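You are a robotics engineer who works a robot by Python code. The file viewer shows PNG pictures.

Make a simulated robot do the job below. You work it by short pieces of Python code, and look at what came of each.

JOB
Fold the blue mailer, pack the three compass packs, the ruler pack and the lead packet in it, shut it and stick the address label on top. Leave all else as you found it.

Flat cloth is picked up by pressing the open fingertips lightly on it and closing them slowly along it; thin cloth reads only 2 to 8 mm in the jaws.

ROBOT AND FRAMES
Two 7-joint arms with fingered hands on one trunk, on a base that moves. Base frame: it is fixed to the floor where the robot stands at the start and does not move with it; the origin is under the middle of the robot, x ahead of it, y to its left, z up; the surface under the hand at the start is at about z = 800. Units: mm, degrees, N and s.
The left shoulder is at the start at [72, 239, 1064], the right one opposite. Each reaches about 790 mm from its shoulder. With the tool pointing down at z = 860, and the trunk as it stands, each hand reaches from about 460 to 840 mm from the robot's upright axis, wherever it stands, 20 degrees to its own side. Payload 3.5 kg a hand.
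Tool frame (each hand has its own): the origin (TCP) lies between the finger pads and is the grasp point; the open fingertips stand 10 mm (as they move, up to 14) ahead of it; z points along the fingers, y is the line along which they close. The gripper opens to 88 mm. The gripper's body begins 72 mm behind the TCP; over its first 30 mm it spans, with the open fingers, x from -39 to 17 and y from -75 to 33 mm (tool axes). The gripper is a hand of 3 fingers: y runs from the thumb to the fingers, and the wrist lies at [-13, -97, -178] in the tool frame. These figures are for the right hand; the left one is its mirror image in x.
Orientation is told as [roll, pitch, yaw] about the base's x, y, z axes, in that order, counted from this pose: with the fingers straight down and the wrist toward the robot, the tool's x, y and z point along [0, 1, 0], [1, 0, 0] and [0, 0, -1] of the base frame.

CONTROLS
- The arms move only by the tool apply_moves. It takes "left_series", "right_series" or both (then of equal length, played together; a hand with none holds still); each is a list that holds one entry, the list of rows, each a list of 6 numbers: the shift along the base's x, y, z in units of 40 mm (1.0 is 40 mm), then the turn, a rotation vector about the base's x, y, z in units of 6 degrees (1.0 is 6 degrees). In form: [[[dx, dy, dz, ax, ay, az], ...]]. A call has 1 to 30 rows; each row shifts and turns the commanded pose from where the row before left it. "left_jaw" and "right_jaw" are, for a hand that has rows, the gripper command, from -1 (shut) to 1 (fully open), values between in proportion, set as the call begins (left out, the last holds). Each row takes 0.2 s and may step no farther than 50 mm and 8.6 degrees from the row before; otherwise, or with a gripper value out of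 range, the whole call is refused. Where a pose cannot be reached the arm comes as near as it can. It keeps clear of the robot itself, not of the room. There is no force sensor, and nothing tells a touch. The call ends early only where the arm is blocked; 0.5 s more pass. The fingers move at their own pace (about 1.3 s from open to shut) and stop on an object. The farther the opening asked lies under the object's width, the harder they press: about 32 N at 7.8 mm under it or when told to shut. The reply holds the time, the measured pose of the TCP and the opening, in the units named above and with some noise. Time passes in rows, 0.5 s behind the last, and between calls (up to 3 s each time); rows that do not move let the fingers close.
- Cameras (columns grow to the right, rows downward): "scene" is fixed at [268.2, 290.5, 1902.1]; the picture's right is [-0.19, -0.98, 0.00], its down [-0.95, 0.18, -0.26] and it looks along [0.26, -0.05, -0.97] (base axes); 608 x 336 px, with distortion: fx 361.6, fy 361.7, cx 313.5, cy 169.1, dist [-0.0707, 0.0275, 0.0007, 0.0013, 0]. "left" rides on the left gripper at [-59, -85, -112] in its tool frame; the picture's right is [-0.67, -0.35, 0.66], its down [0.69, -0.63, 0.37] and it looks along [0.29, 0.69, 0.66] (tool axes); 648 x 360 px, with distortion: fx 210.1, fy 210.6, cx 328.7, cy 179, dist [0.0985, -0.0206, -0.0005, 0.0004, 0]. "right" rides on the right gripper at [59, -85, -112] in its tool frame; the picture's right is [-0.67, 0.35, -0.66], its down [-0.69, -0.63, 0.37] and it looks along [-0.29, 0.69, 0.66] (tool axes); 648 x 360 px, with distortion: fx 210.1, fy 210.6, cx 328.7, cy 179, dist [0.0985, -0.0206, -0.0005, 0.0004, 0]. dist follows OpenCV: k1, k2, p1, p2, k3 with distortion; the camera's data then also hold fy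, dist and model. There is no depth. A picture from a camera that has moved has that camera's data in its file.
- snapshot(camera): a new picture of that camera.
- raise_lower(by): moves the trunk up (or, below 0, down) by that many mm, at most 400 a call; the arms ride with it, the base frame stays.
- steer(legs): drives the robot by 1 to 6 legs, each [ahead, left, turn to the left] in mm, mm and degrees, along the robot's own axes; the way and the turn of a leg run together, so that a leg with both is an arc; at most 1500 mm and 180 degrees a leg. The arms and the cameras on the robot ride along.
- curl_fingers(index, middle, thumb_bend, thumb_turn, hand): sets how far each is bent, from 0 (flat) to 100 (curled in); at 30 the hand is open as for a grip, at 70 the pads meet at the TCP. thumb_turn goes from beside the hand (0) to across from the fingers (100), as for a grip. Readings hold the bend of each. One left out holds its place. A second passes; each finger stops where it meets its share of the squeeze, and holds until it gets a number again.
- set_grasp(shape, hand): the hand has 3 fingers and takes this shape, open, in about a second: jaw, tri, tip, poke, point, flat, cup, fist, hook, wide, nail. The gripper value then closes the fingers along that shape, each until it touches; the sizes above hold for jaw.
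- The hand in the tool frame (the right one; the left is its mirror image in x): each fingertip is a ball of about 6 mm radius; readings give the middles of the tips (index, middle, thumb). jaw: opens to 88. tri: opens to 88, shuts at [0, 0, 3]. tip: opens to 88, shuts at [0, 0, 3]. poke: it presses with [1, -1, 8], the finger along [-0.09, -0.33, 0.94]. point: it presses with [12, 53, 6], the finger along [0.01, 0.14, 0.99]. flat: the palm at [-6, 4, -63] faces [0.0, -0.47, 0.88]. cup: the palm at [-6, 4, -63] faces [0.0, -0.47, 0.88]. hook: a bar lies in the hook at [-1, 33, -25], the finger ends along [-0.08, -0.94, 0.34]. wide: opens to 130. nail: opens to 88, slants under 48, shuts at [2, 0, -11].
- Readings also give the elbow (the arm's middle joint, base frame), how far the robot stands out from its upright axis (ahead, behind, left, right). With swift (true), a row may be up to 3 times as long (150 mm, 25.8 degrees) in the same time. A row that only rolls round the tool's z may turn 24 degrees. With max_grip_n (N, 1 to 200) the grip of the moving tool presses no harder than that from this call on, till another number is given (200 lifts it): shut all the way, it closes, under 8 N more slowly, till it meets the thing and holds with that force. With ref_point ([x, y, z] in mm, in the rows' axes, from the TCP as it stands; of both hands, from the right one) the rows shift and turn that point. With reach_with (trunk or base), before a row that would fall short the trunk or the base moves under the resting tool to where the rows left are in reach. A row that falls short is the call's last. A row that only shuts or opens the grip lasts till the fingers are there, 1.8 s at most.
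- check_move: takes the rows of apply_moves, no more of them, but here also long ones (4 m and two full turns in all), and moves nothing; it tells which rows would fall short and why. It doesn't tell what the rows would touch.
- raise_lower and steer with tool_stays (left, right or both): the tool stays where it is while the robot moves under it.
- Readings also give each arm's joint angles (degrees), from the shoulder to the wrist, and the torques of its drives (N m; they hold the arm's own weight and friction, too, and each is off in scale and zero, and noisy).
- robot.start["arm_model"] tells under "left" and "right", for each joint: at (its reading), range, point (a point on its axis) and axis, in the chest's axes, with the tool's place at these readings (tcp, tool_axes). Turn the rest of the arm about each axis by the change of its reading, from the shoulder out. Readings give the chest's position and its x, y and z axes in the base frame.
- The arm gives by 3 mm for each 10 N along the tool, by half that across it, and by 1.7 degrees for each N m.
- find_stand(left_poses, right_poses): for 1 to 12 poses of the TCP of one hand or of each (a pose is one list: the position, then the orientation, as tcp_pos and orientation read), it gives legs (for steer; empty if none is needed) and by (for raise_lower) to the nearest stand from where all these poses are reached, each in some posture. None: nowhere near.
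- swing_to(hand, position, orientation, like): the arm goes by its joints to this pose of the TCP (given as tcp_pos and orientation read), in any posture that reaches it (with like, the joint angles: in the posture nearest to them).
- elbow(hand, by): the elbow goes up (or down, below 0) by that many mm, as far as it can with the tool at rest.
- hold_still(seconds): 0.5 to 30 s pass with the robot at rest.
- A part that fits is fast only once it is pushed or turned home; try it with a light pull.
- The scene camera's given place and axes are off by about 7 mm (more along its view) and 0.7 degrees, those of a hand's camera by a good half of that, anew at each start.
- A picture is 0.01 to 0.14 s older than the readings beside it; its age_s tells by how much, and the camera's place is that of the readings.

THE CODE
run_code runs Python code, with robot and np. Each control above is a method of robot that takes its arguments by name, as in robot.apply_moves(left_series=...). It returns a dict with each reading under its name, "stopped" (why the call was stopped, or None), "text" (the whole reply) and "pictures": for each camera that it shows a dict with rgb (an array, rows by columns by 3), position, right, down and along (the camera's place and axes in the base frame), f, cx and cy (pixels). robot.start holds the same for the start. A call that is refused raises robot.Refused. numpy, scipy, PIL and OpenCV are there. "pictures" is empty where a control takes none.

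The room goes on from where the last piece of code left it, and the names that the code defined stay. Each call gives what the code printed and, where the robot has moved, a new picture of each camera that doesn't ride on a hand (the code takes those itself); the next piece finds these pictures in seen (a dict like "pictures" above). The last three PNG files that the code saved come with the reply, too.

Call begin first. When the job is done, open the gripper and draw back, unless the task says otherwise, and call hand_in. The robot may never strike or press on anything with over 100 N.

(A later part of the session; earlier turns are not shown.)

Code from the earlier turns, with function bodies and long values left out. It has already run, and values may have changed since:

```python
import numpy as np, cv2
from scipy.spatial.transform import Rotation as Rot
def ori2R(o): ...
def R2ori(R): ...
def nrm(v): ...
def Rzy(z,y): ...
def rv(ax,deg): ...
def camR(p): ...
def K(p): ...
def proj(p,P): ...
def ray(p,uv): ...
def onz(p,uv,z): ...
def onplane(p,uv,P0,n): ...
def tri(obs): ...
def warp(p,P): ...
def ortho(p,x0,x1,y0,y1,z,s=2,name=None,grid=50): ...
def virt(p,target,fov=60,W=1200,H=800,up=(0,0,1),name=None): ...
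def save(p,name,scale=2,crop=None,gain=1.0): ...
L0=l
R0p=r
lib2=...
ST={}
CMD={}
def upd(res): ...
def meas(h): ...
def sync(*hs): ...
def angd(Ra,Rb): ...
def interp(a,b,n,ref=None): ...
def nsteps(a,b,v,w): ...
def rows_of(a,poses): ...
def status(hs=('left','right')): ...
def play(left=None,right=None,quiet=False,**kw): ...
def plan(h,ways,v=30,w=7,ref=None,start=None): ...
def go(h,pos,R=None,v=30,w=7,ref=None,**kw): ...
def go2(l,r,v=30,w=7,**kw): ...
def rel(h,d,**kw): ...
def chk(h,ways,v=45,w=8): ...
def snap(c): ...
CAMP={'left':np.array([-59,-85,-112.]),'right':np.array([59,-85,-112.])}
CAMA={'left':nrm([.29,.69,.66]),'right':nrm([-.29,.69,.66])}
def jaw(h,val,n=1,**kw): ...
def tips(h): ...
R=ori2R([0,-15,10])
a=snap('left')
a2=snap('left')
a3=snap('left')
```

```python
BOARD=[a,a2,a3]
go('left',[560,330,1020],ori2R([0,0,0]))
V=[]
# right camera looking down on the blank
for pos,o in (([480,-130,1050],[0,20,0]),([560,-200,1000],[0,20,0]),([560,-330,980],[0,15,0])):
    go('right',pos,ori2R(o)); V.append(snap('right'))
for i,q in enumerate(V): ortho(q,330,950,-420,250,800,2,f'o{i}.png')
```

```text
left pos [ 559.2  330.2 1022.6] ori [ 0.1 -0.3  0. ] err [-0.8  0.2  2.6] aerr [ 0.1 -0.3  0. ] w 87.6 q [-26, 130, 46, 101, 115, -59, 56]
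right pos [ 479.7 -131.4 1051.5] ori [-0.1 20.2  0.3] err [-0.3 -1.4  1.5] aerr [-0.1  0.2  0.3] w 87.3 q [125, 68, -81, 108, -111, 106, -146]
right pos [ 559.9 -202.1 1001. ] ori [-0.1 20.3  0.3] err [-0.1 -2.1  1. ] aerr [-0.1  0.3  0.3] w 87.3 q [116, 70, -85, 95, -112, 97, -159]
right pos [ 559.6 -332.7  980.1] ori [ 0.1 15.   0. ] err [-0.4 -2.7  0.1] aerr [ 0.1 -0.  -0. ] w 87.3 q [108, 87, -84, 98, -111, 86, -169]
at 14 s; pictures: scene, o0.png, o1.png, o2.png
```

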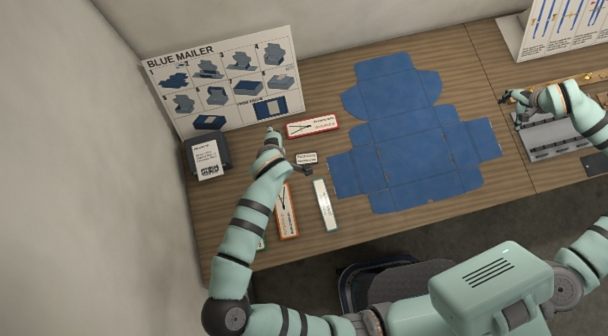

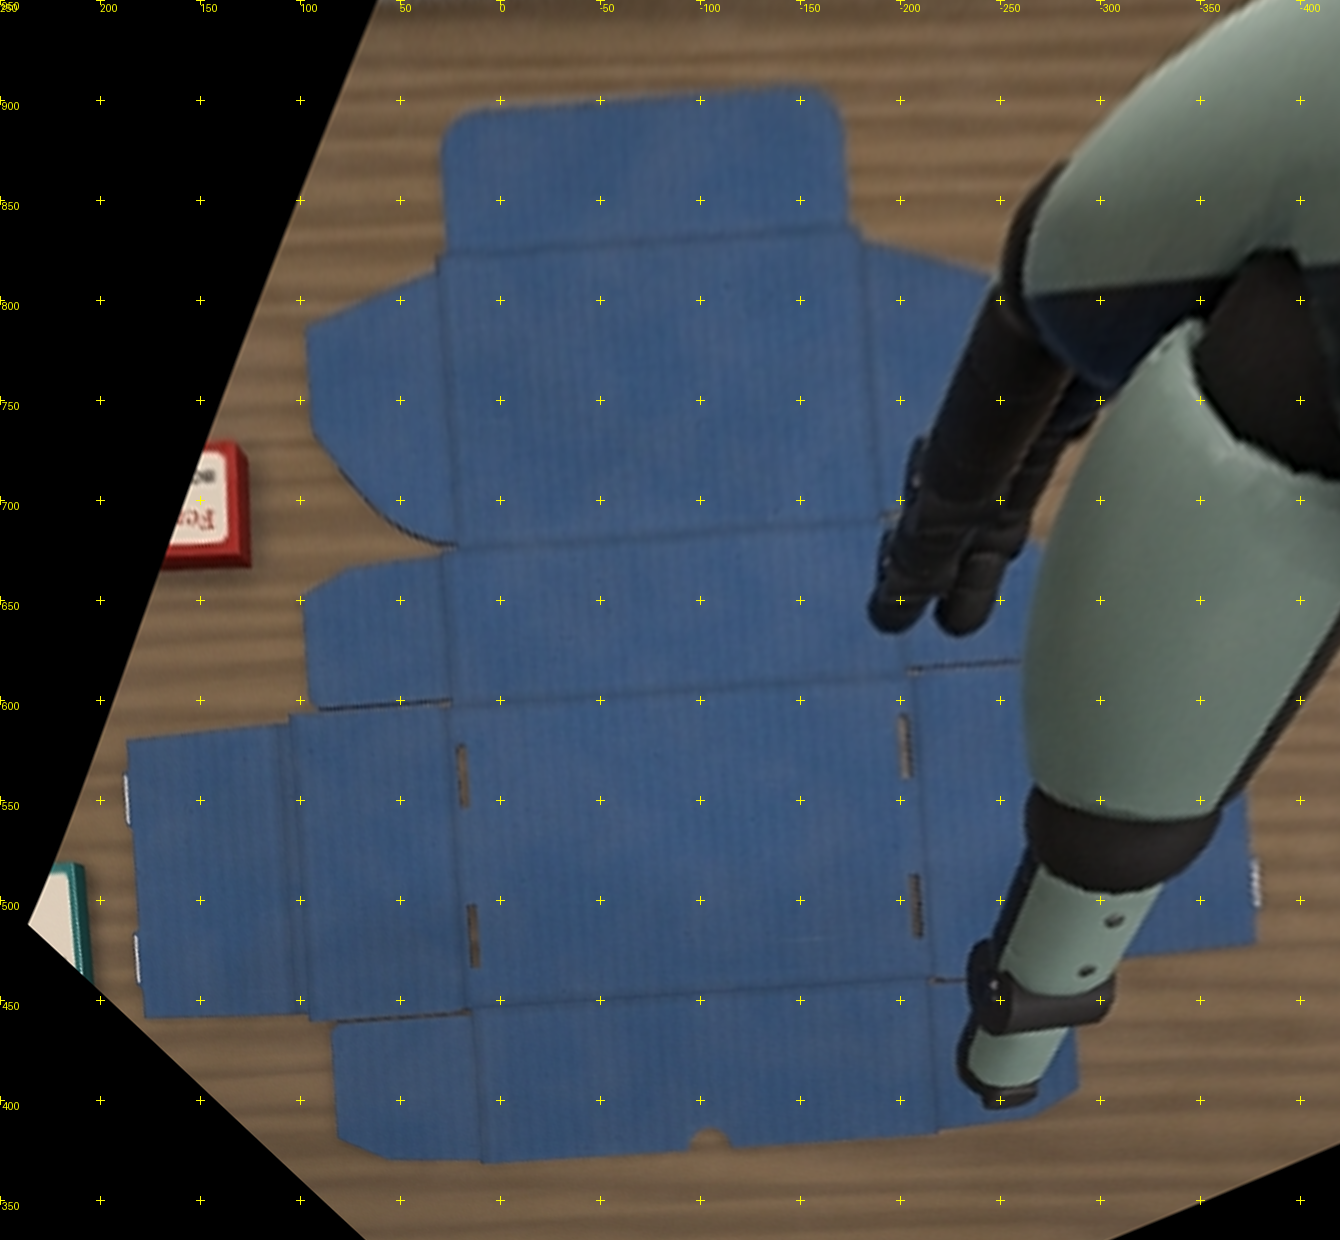

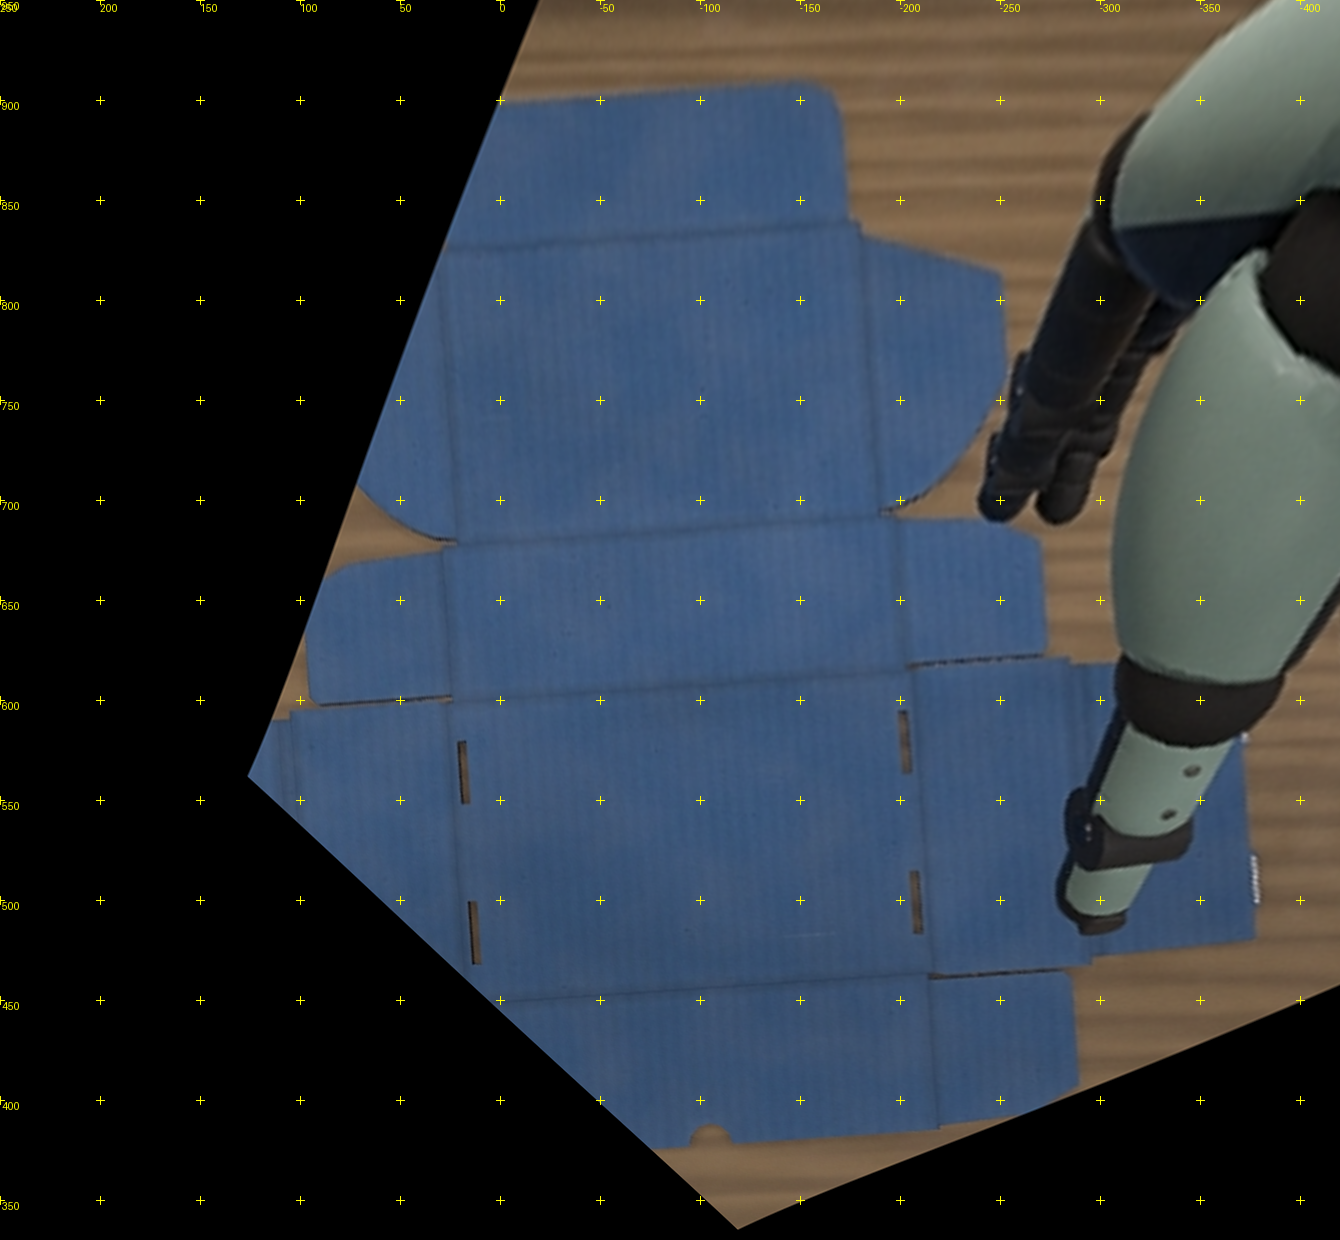

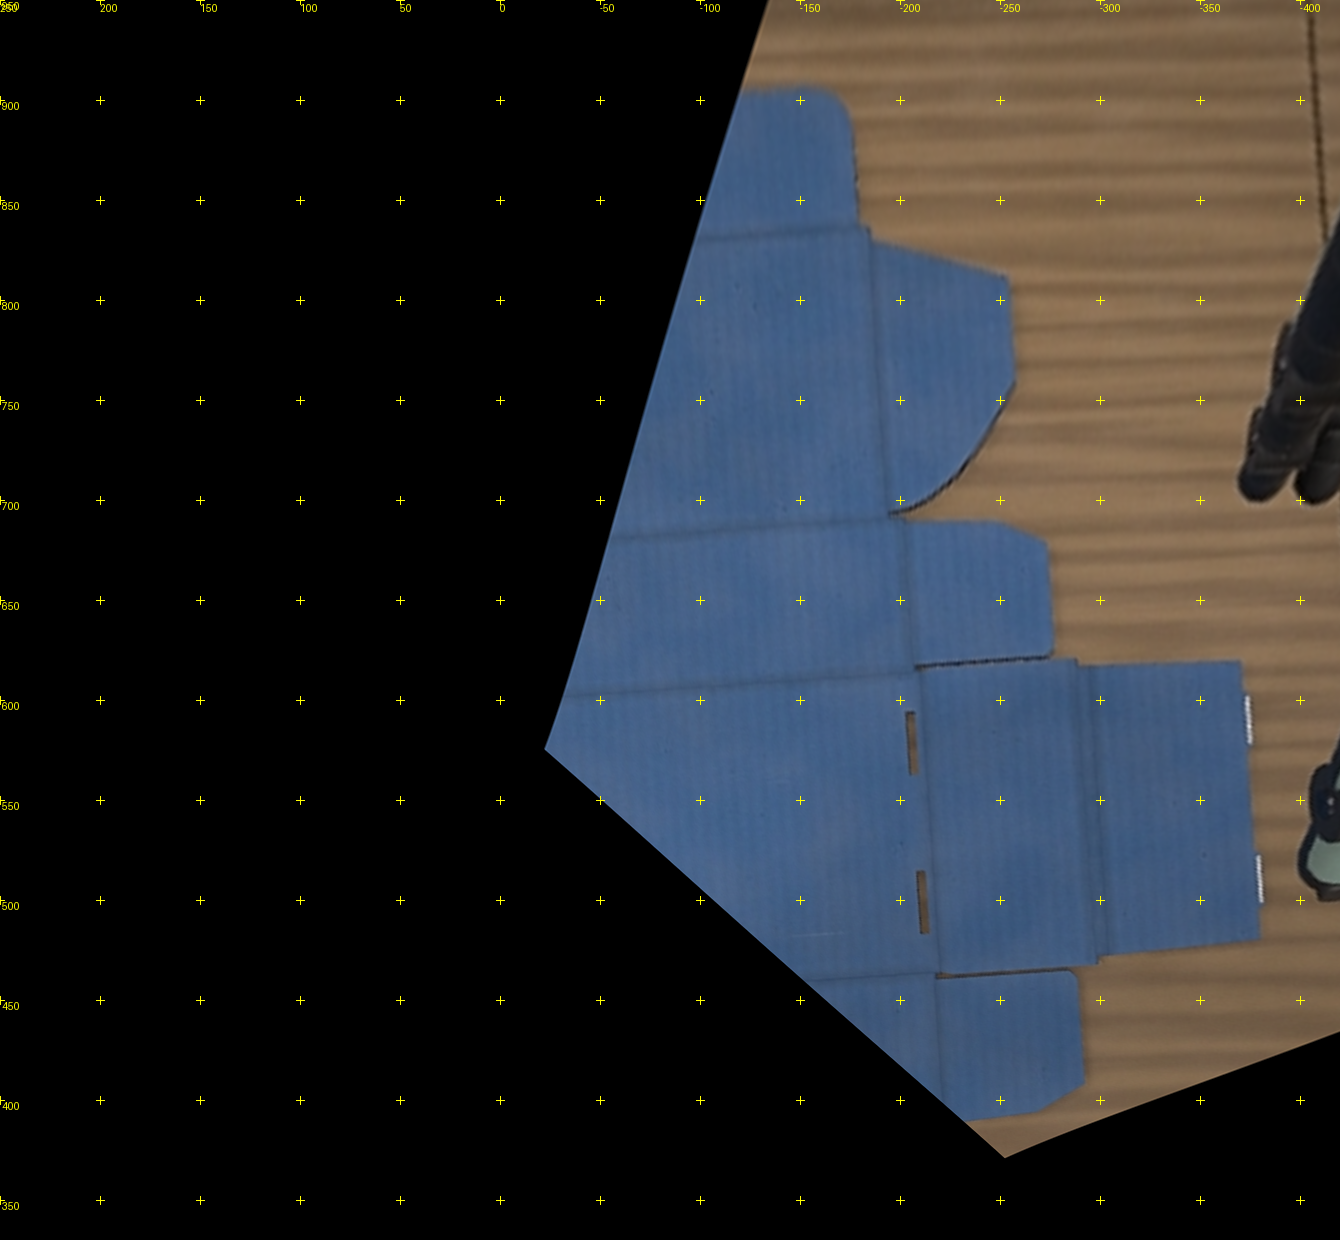

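```python
VR=[R0p]+V; VL=[L0]
for pos,o in (([480,-330,930],[0,0,20]),([470,-250,900],[0,0,45])):
    go('right',pos,ori2R(o)); VR.append(snap('right'))
go('right',[430,-330,1000],ori2R([0,0,30]))
for pos,o in (([520,150,1020],[0,15,-20]),([540,80,960],[0,15,-30]),([500,20,980],[0,15,-10]),([480,130,900],[0,0,-50]),([470,250,930],[0,0,-70])):
    go('left',pos,ori2R(o)); VL.append(snap('left'))
save(VL[-1],'a.png'); save(VL[-2],'b.png'); save(VR[-1],'c.png')
```

```text
right pos [ 478.8 -330.5  930. ] ori [-0.1  0.2 20. ] err [-1.2 -0.5  0. ] aerr [-0.2  0.2  0. ] w 87.3 q [94, 109, -82, 126, -105, 51, -170]
right pos [ 477.6 -317.7  924.8] ori [ 0.1  0.1 24.1] err [  7.6 -67.7  24.8] aerr [  0.    0.1 -20.9] w 87.3 q [94, 108, -82, 126, -103, 50, -172]
right pos [ 468.9 -332.3  944.5] ori [-0.1 -0.1 20.8] err [ 38.9  -2.3 -55.5] aerr [-0.  -0.1 -9.2] w 87.3 q [95, 112, -80, 128, -102, 52, -173]
left pos [ 522.1  168.  1021.9] ori [  0.2  13.5 -17.8] err [ 2.1 18.   1.9] aerr [-0.3 -1.5  2.2] w 87.6 q [-53, 146, 87, 97, 127, -84, 61]
left pos [ 524.6  166.2 1018.8] ori [  0.3  13.6 -18.4] err [-15.4  86.2  58.8] aerr [-0.3 -1.4 11.5] w 87.6 q [-55, 146, 89, 96, 126, -85, 61]
left pos [ 520.8  165.9 1020.7] ori [  0.3  13.1 -17.4] err [ 20.8 145.9  40.7] aerr [-0.2 -1.9 -7.5] w 87.6 q [-54, 146, 87, 97, 126, -84, 62]
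left pos [500.4 275.5 940.1] ori [  1.8  -1.5 -57.1] err [ 20.4 145.5  40.1] aerr [-0.1 -2.3 -7.1] w 87.6 q [-61, 124, 73, 104, 141, -50, -23]
left pos [492.7 361.4 963.5] ori [  2.   -1.1 -71.5] err [ 22.7 111.4  33.5] aerr [-0.4 -2.3 -1.5] w 87.6 q [-61, 119, 73, 89, 165, -75, -47]
at 24 s; pictures: scene, a.png, b.png, c.png
```

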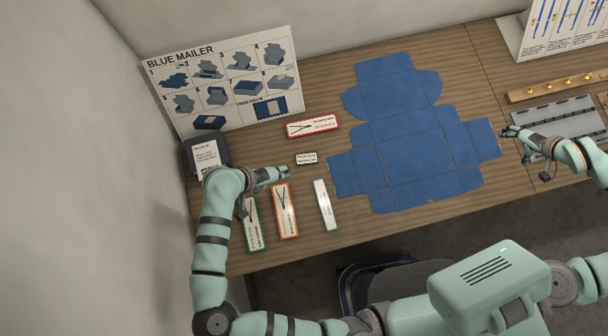

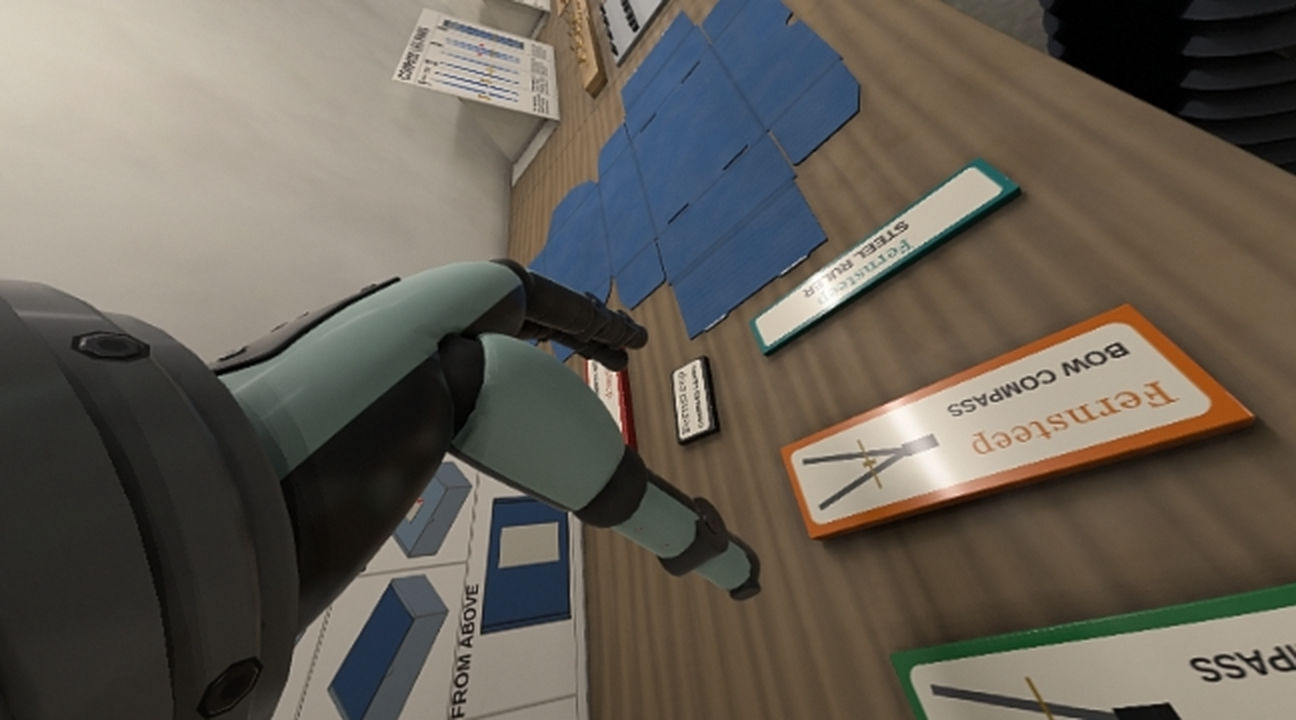

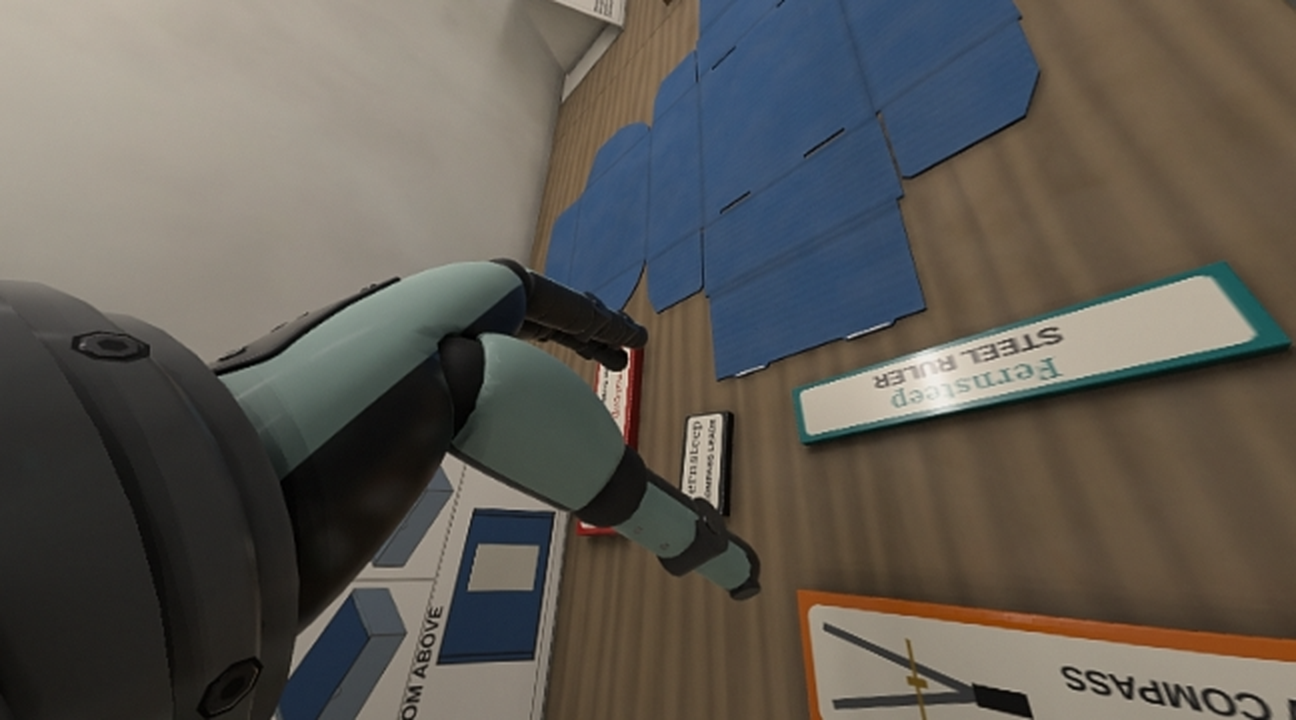

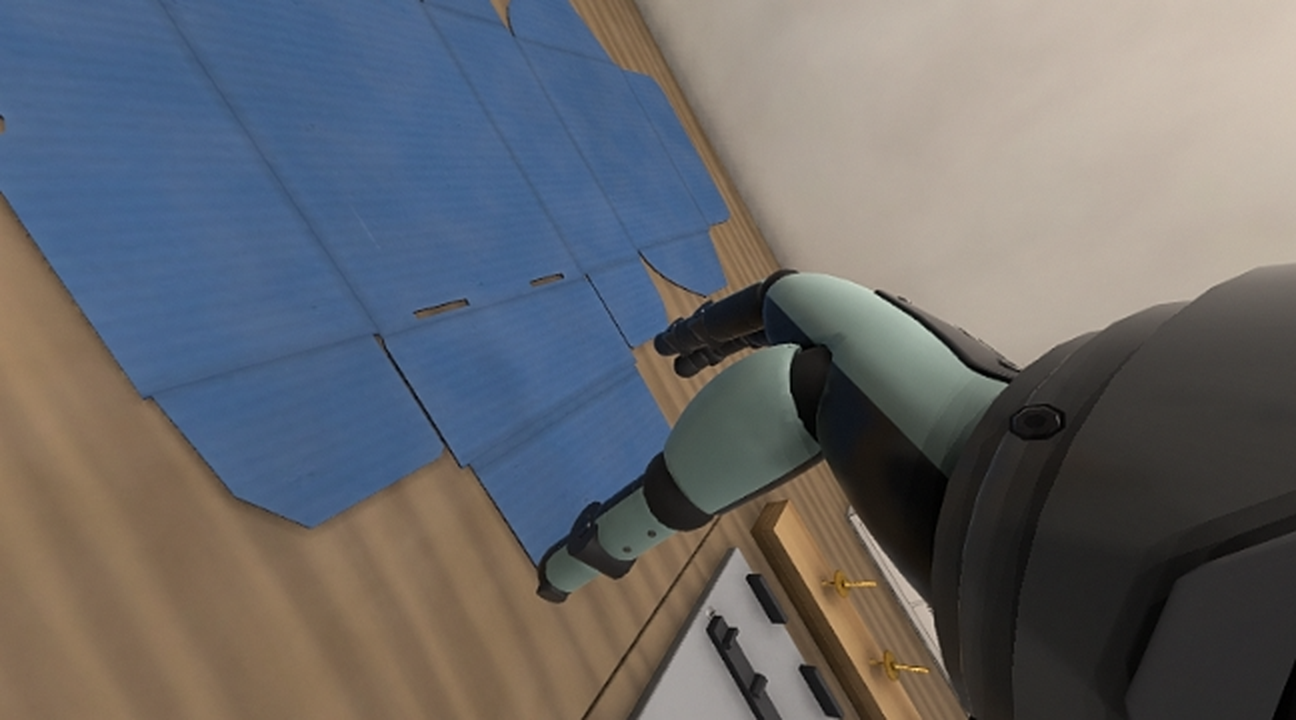

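```python
print(ST['left_elbow'],ST['right_elbow'],ST['chest position'],ST['chest axes'],ST['robot x, y, heading'],ST['stands out'])
sync()
lib3=r'''
AM=robot.start['arm_model']
def chest(): return np.array(ST['chest position'],float), np.array(ST['chest axes'],float).T
def fk(h,q,ch=None,full=False):
    m=AM[h]; R=np.eye(3); t=np.zeros(3); pts=[]; axs=[]
    for i in range(7):
        a=np.array(m['axis'][i]); a=a/np.linalg.norm(a); p=np.array(m['point'][i])
        pts.append(R@p+t); axs.append(R@a)
        Ri=cv2.Rodrigues(a*np.radians(q[i]-m['at'][i]))[0]
        t=R@(p-Ri@p)+t; R=R@Ri
    cp,cR=ch or chest()
    P=cp+cR@(R@np.array(m['tcp'])+t); RR=cR@R@np.array(m['tool_axes']).T
    if full: return P,RR,cp+np.array(pts)@cR.T,np.array(axs)@cR.T
    return P,RR
def ik(h,pos,R,q0,ch=None,it=60,margin=3,center=0.0):
    q=np.array(q0,float); rg=np.array(AM[h]['range']); lo=rg[:,0]+margin; hi=rg[:,1]-margin; mid=rg.mean(1); half=(rg[:,1]-rg[:,0])/2
    for k in range(it):
        P,RR,pts,axs=fk(h,q,ch,True)
        e=np.r_[np.array(pos)-P,200*Rot.from_matrix(R@RR.T).as_rotvec()]
        if np.linalg.norm(e)<0.3 and (center==0 or k>it//2): break
        J=np.vstack([np.cross(axs,P-pts).T,200*axs.T])
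        act=np.ones(7)
        for _ in range(3):
            Ja=J*act; Jp=Ja.T@np.linalg.inv(Ja@Ja.T+100*np.eye(6))
            dq=np.degrees(Jp@e)
            if center and k<it-10:
                g=-((q-mid)/half)**5*center; dq+=((np.eye(7)-Jp@Ja)@g)*act
            bad=((q>=hi-1e-6)&(dq>0))|((q<=lo+1e-6)&(dq<0))
            if not (bad&(act>0)).any(): break
            act[bad]=0
        s=np.abs(dq).max()
        if s>15: dq*=15/s
        q=np.clip(q+dq,lo,hi)
    P,RR=fk(h,q,ch)
    return q,np.linalg.norm(np.r_[np.array(pos)-P,200*Rot.from_matrix(R@RR.T).as_rotvec()])
def marg(h,q):
    rg=np.array(AM[h]['range']); return np.minimum(q-rg[:,0],rg[:,1]-q).min()
def iks(h,pos,R,n=30,ch=None,show=True,seed=0):
    rng=np.random.default_rng(seed); rg=np.array(AM[h]['range']); out=[]
    for i in range(n):
        q,e=ik(h,pos,R,rng.uniform(rg[:,0],rg[:,1]),ch,it=70,center=20)
        if e<1 and not any(np.abs(q-o).max()<20 for o in out): out.append(q)
    out.sort(key=lambda q:-marg(h,q))
    if show:
        for q in out: print(np.round(q).astype(int).tolist(),'marg %.0f'%marg(h,q),'elbow',fk(h,q,ch,True)[2][3].round(),'wrist',fk(h,q,ch,True)[2][5].round())
    return out
'''
open('lib3.py','w').write(lib3); exec(lib3)
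for h in('left','right'):
    P,RR=fk(h,ST[h+'_joint angles']); print(P-meas(h)[0],angd(RR,meas(h)[1]))
print('right'); iks('right',[500,-150,850],ori2R([0,0,0]))
print('right yaw60'); iks('right',[500,-200,850],ori2R([0,0,60]))
print('left'); iks('left',[500,0,850],ori2R([0,0,0]))
print('left yaw-60'); iks('left',[500,0,850],ori2R([0,0,-60]));
```

```text
[180.2, 501.3, 1163.0] [134.1, -520.9, 1159.5] [49.0, 1.1, 1063.5] [[0.968, -0.0001, -0.2508], [0.0, 1.0, -0.0002], [0.2508, 0.0002, 0.968]] [1.7, -3.6, -0.2] [534.0, 235.0, 571.0, 596.0]
[-1.7 -0.4  4.4] 0.3502102447933081
[-2.5 -1.1  2.2] 0.32607939700780975
right
[55, 47, -34, 128, 79, -127, 107] marg 16 elbow [ 306. -408.  912.] wrist [ 403. -163. 1028.]
[72, 62, -56, 128, 78, -107, 113] marg 16 elbow [ 325. -439. 1008.] wrist [ 403. -163. 1028.]
[92, 68, -81, 129, 75, -90, 117] marg 15 elbow [ 335. -435. 1089.] wrist [ 403. -163. 1028.]
[40, -9, 2, 127, 44, -148, 59] marg 14 elbow [ 234. -168.  795.] wrist [ 403. -163. 1027.]
[109, 67, -101, 129, -152, 78, -103] marg 12 elbow [ 339. -417. 1144.] wrist [ 403. -163. 1028.]
[40, -12, 4, 127, 103, 146, 118] marg 11 elbow [ 231. -154.  798.] wrist [ 403. -163. 1028.]
right yaw60
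[41, 35, 1, 114, 107, -124, 22] marg 30 elbow [ 261. -385.  846.] wrist [ 462. -290. 1028.]
[44, 55, -15, 114, 105, -94, 14] marg 30 elbow [ 257. -457.  917.] wrist [ 462. -290. 1028.]
[47, 63, -23, 114, -122, 84, 143] marg 29 elbow [ 257. -476.  953.] wrist [ 463. -290. 1028.]
[92, 84, -87, 116, 112, -41, -3] marg 28 elbow [ 271. -486. 1115.] wrist [ 462. -290. 1028.]
[90, 84, -84, 116, -90, 42, 156] marg 16 elbow [ 271. -487. 1111.] wrist [ 463. -290. 1028.]
[-58, 140, 57, 107, 138, -27, -27] marg 7 elbow [ 267. -443. 1172.] wrist [ 462. -290. 1028.]
[127, -17, 132, 115, -22, -120, -92] marg 6 elbow [ 343.  -44. 1115.] wrist [ 463. -290. 1028.]
[127, -17, 132, 115, 76, 121, 6] marg 6 elbow [ 343.  -43. 1112.] wrist [ 463. -290. 1028.]
[-48, 144, 44, 107, -36, 22, 126] marg 3 elbow [ 272. -424. 1196.] wrist [ 462. -291. 1028.]
left
[84, 34, -65, 113, 83, -122, 131] marg 31 elbow [395. 298. 994.] wrist [ 403.   13. 1028.]
[105, 39, -87, 114, 84, -99, 134] marg 30 elbow [ 405.  292. 1097.] wrist [ 403.   13. 1028.]
[127, 35, -111, 113, -138, 74, -84] marg 26 elbow [ 387.  246. 1195.] wrist [ 403.   13. 1028.]
[50, -4, -25, 112, 50, -150, 96] marg 14 elbow [278. 169. 822.] wrist [ 403.   13. 1028.]
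[46, -16, -18, 111, 100, 141, 145] marg 7 elbow [241. 121. 817.] wrist [ 403.   13. 1028.]
[73, 27, -53, 113, 159, 136, -154] marg 5 elbow [376. 283. 933.] wrist [ 403.   13. 1028.]
left yaw-60
[61, 27, -33, 109, 85, -104, 38] marg 35 elbow [341. 309. 887.] wrist [ 463.   90. 1028.]
[117, 50, -107, 110, 85, -32, 44] marg 34 elbow [ 382.  332. 1162.] wrist [ 463.   90. 1028.]
[117, 50, -107, 110, -111, 31, -152] marg 20 elbow [ 382.  331. 1163.] wrist [ 462.   90. 1028.]
[137, 39, -134, 109, -121, 5, -114] marg 13 elbow [ 364.  257. 1240.] wrist [ 462.   90. 1028.]
[50, -11, -2, 108, 141, 144, 94] marg 12 elbow [268. 144. 823.] wrist [ 462.   90. 1028.]
[65, 33, -39, 109, -151, 95, 162] marg 10 elbow [353. 331. 915.] wrist [ 462.   90. 1028.]
[143, 32, -142, 109, 114, 6, 17] marg 5 elbow [ 353.  223. 1258.] wrist [ 463.   90. 1028.]
at 24 s; pictures: none, as the robot has not moved
```

```python
src=open('lib2.py').read()
src=src.replace("""    if not quiet: status(P)
    return res""","""    if not quiet: status(P)
    return res""").replace("""        if res['stopped']:""","""        if res['stopped'] or 'short' in res['text'] or any(np.linalg.norm(meas(h)[0]-CMD[h][0])>TOL[0] for h in P):""").replace("res['text'][:600]","'|'.join(l for l in res['text'].split(chr(10)) if not l.startswith(('left_','right_','chest','trunk travel','robot x','stands','clock')))").replace("ST={}   # last readings\nCMD={}  # commanded pose estimates","TOL=[12]")
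open('lib2.py','w').write(src); exec(src)
r=upd(robot.raise_lower(by=100)); print(r['text'])
r=upd(robot.steer(legs=[[-10,-125,3.9]])); print(r['text']); sync()
```

```text
clock: 25.9
left_tcp_pos: [467.7, 362.1, 1121.2]
left_orientation: [8.5, -2.9, -71.8]
left_grip_width: 87.6
left_shape: jaw
left_bend: [30.0, 30.0, 30.0, 97.0]
left_fingertips: [[-4.9, 49.6, 2.5], [8.7, 50.8, 1.6], [0.5, -50.0, 1.7]]
left_joint angles: [-67.6, 121.2, 77.5, 87.7, 163.8, -74.6, -48.0]
left_joint torques: [7.48, -0.03, 6.06, -1.23, 0.33, 0.32, 0.01]
left_elbow: [132.0, 498.9, 1288.2]
right_tcp_pos: [469.6, -333.1, 1044.3]
right_orientation: [-0.1, 0.1, 20.8]
right_grip_width: 87.3
right_shape: jaw
right_bend: [30.0, 30.0, 30.0, 97.0]
right_fingertips: [[5.1, 48.6, 1.3], [-8.9, 50.6, 3.2], [0.2, -50.5, 1.0]]
right_joint angles: [94.7, 101.6, -90.3, 118.9, -102.6, 50.1, -172.7]
right_joint torques: [7.6, 2.87, 6.27, -1.28, -0.11, -0.26, -0.02]
right_elbow: [134.3, -517.9, 1274.8]
trunk travel left (down, up): [-250.0, 205.0]
robot x, y, heading: [1.6, -3.6, -0.2]
stands out: [535.0, 230.0, 569.0, 591.0]
chest position: [6.3, -0.2, 1173.7]
chest axes: [[0.9935, 0.0, -0.1141], [0.0, 1.0, -0.0001], [0.1141, 0.0001, 0.9935]]
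the left hand was carried 25.0 mm aside
clock: 27.7
left_tcp_pos: [435.2, 268.0, 1123.0]
left_orientation: [8.7, -2.7, -67.8]
left_grip_width: 87.6
left_shape: jaw
left_bend: [30.0, 30.0, 30.0, 97.0]
left_fingertips: [[-4.9, 49.6, 2.5], [8.7, 50.8, 1.6], [0.5, -50.0, 1.7]]
left_joint angles: [-67.4, 121.0, 77.5, 87.9, 163.7, -74.7, -47.8]
left_joint torques: [7.16, 0.81, 5.73, -1.67, 0.37, 0.37, -0.03]
left_elbow: [91.1, 385.6, 1289.6]
right_tcp_pos: [485.1, -426.6, 1045.1]
right_orientation: [0.0, -0.1, 24.7]
right_grip_width: 87.3
right_shape: jaw
right_bend: [30.0, 30.0, 30.0, 97.0]
right_fingertips: [[5.1, 48.6, 1.3], [-8.9, 50.6, 3.2], [0.2, -50.5, 1.0]]
right_joint angles: [94.8, 101.7, -90.2, 119.1, -102.6, 50.2, -172.7]
right_joint torques: [7.17, 1.76, 5.84, -1.88, 0.03, -0.32, -0.03]
right_elbow: [164.1, -633.1, 1272.2]
trunk travel left (down, up): [-250.0, 204.0]
robot x, y, heading: [-5.4, -121.7, 4.2]
stands out: [534.0, 242.0, 566.0, 593.0]
chest position: [0.7, -126.3, 1174.4]
chest axes: [[0.9912, 0.0687, -0.1133], [-0.069, 0.9976, 0.0019], [0.1132, 0.0059, 0.9936]]
at 28 s; pictures: scene
```

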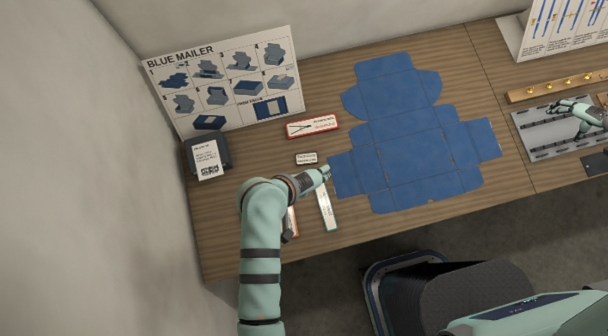

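```python
def simswing(h,q1,n=10):
    q0=np.array(ST[h+'_joint angles'])
    for t in np.linspace(0,1,n+1):
        q=q0+(q1-q0)*t; P,RR,pts,ax=fk(h,q,full=True); print(P.round(),'elbow',pts[3].round(),'wrist',pts[5].round())
tgtR=([500,-330,1060],ori2R([0,0,30])); tgtL=([470,170,1080],ori2R([0,0,-25]))
qr,e=ik('right',*tgtR,[92,70,-81,120,85,-80,80],center=10); print(qr,e); simswing('right',qr)
ql,e=ik('left',*tgtL,[92,70,-81,120,85,-80,80],center=10); print(ql,e); simswing('left',ql)
```

```text
[ 84.6  85.9 -69.8 117.9 100.3 -63.5  48.6] 0.009624718805671473
[ 482. -427. 1047.] elbow [ 162. -635. 1273.] wrist [ 399. -479. 1224.]
[ 480. -353. 1079.] elbow [ 170. -632. 1272.] wrist [ 403. -470. 1226.]
[ 489. -303. 1130.] elbow [ 178. -630. 1270.] wrist [ 406. -461. 1227.]
[ 511. -282. 1185.] elbow [ 186. -628. 1268.] wrist [ 409. -451. 1229.]
[ 544. -288. 1225.] elbow [ 193. -625. 1266.] wrist [ 412. -442. 1230.]
[ 577. -312. 1237.] elbow [ 201. -622. 1263.] wrist [ 414. -433. 1232.]
[ 601. -339. 1220.] elbow [ 208. -620. 1261.] wrist [ 417. -424. 1233.]
[ 606. -359. 1180.] elbow [ 215. -617. 1257.] wrist [ 418. -415. 1234.]
[ 588. -363. 1131.] elbow [ 222. -614. 1254.] wrist [ 420. -406. 1235.]
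[ 551. -352. 1088.] elbow [ 229. -611. 1250.] wrist [ 421. -398. 1237.]
[ 500. -330. 1060.] elbow [ 236. -608. 1246.] wrist [ 422. -389. 1238.]
[ 84.3  89.4 -68.2 113.8 109.4 -62.8  35.8] 0.0172302425936447
[ 432.  265. 1126.] elbow [  92.  379. 1290.] wrist [ 378.  357. 1299.]
[ 420.  293. 1131.] elbow [  73.  383. 1296.] wrist [ 359.  366. 1310.]
[ 410.  317. 1130.] elbow [  56.  388. 1294.] wrist [ 342.  377. 1312.]
[ 403.  333. 1124.] elbow [  44.  394. 1284.] wrist [ 330.  385. 1306.]
[ 402.  338. 1112.] elbow [  39.  400. 1270.] wrist [ 325.  388. 1293.]
[ 408.  331. 1099.] elbow [  43.  405. 1254.] wrist [ 328.  382. 1278.]
[ 419.  312. 1086.] elbow [  55.  408. 1240.] wrist [ 339.  366. 1264.]
[ 434.  283. 1077.] elbow [  75.  408. 1231.] wrist [ 354.  340. 1254.]
[ 449.  246. 1073.] elbow [ 100.  405. 1229.] wrist [ 369.  306. 1249.]
[ 462.  207. 1074.] elbow [ 126.  397. 1237.] wrist [ 381.  265. 1251.]
[ 470.  170. 1080.] elbow [ 151.  385. 1255.] wrist [ 388.  222. 1258.]
at 28 s; pictures: none, as the robot has not moved
```

```python
def swing(h,pos,R,like):
    r=upd(robot.swing_to(hand=h,position=[float(x) for x in pos],orientation=[float(x) for x in R2ori(R)],like=[float(x) for x in like]))
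    CMD[h]=(np.array(pos,float),R); 
    if r['stopped']: print('STOPPED',r['stopped'])
    status([h]); return r
swing('right',*tgtR,qr); swing('left',*tgtL,ql)
VR2=[];VL2=[]
for pos,o in (([480,-300,960],[0,0,50]),([560,-230,960],[0,15,20]),([520,-130,1000],[0,20,0]),([640,-280,950],[0,10,70])):
    go('right',pos,ori2R(o)); VR2.append(snap('right'))
go('right',[480,-400,1020],ori2R([0,0,30]))
for pos,o in (([480,130,960],[0,0,-50]),([560,60,960],[0,15,-20]),([520,-50,1000],[0,20,0]),([640,90,950],[0,10,-70])):
    go('left',pos,ori2R(o)); VL2.append(snap('left'))
go('left',[470,200,1020],ori2R([0,0,-25]))
S1=snap('scene')
ortho(VL2[1],330,950,-420,250,800,2,'a.png');ortho(VL2[3],330,950,-420,250,800,2,'b.png');ortho(VR2[3],330,950,-420,250,800,2,'c.png')
```

```text
right pos [ 498.8 -329.8 1059.6] ori [ 0.   0.2 30. ] err [-1.2  0.2 -0.4] aerr [-0.1  0.2  0. ] w 87.5 q [85, 87, -70, 118, 102, -64, 48]
left pos [ 469.   170.5 1079.4] ori [ -0.1   0.1 -25.2] err [-1.   0.5 -0.6] aerr [-0.   0.1 -0.2] w 87.6 q [81, 89, -64, 114, 109, -65, 37]
right pos [ 480.7 -300.7  960.5] ori [-0.3  0.  50.2] err [ 0.7 -0.7  0.5] aerr [-0.2 -0.2  0.2] w 87.5 q [70, 80, -69, 117, 95, -49, 23]
right pos [ 559.8 -228.9  960.3] ori [ 0. 15. 20.] err [-0.2  1.1  0.3] aerr [-0.  0. -0.] w 87.5 q [87, 54, -79, 91, 99, -77, 65]
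right pos [ 520.1 -129.4 1000.7] ori [ 0.1 20.1  0.1] err [0.1 0.6 0.7] aerr [0.1 0.1 0.1] w 87.5 q [101, 40, -85, 88, 111, -91, 101]
right pos [ 640.3 -278.5  951.4] ori [ 0.1 10.2 70. ] err [0.3 1.5 1.4] aerr [-0.2  0.2 -0. ] w 87.5 q [78, 42, -58, 51, 122, -86, -21]
right pos [ 479.5 -401.  1020.5] ori [ 0.3  0.  30.3] err [-0.5 -1.   0.5] aerr [0.3 0.2 0.3] w 87.5 q [62, 97, -55, 120, 102, -54, 33]
left pos [480.7 130.7 957.6] ori [ -0.2  -0.1 -50. ] err [ 0.7  0.7 -2.4] aerr [-0.2  0.1 -0. ] w 87.6 q [67, 76, -65, 106, 109, -52, 2]
left pos [560.2  60.3 959.7] ori [  0.1  14.9 -20. ] err [ 0.2  0.3 -0.3] aerr [ 0.1 -0.1 -0. ] w 87.6 q [88, 52, -80, 84, 103, -73, 50]
left pos [520.  -50.7 999.1] ori [ 0.2 20.1  0.2] err [ 0.  -0.7 -0.9] aerr [0.2 0.1 0.1] w 87.6 q [102, 40, -87, 86, 112, -86, 91]
left pos [642.5  91.  951.3] ori [ -0.2  10.3 -70. ] err [2.5 1.  1.3] aerr [0.2 0.3 0. ] w 87.6 q [88, 24, -57, 14, 127, -93, -42]
left pos [ 470.5  199.6 1020.6] ori [  0.    0.3 -25. ] err [ 0.5 -0.4  0.6] aerr [ 0.1  0.3 -0. ] w 87.6 q [67, 89, -59, 113, 103, -58, 31]
at 56 s; pictures: scene, a.png, b.png, c.png
```

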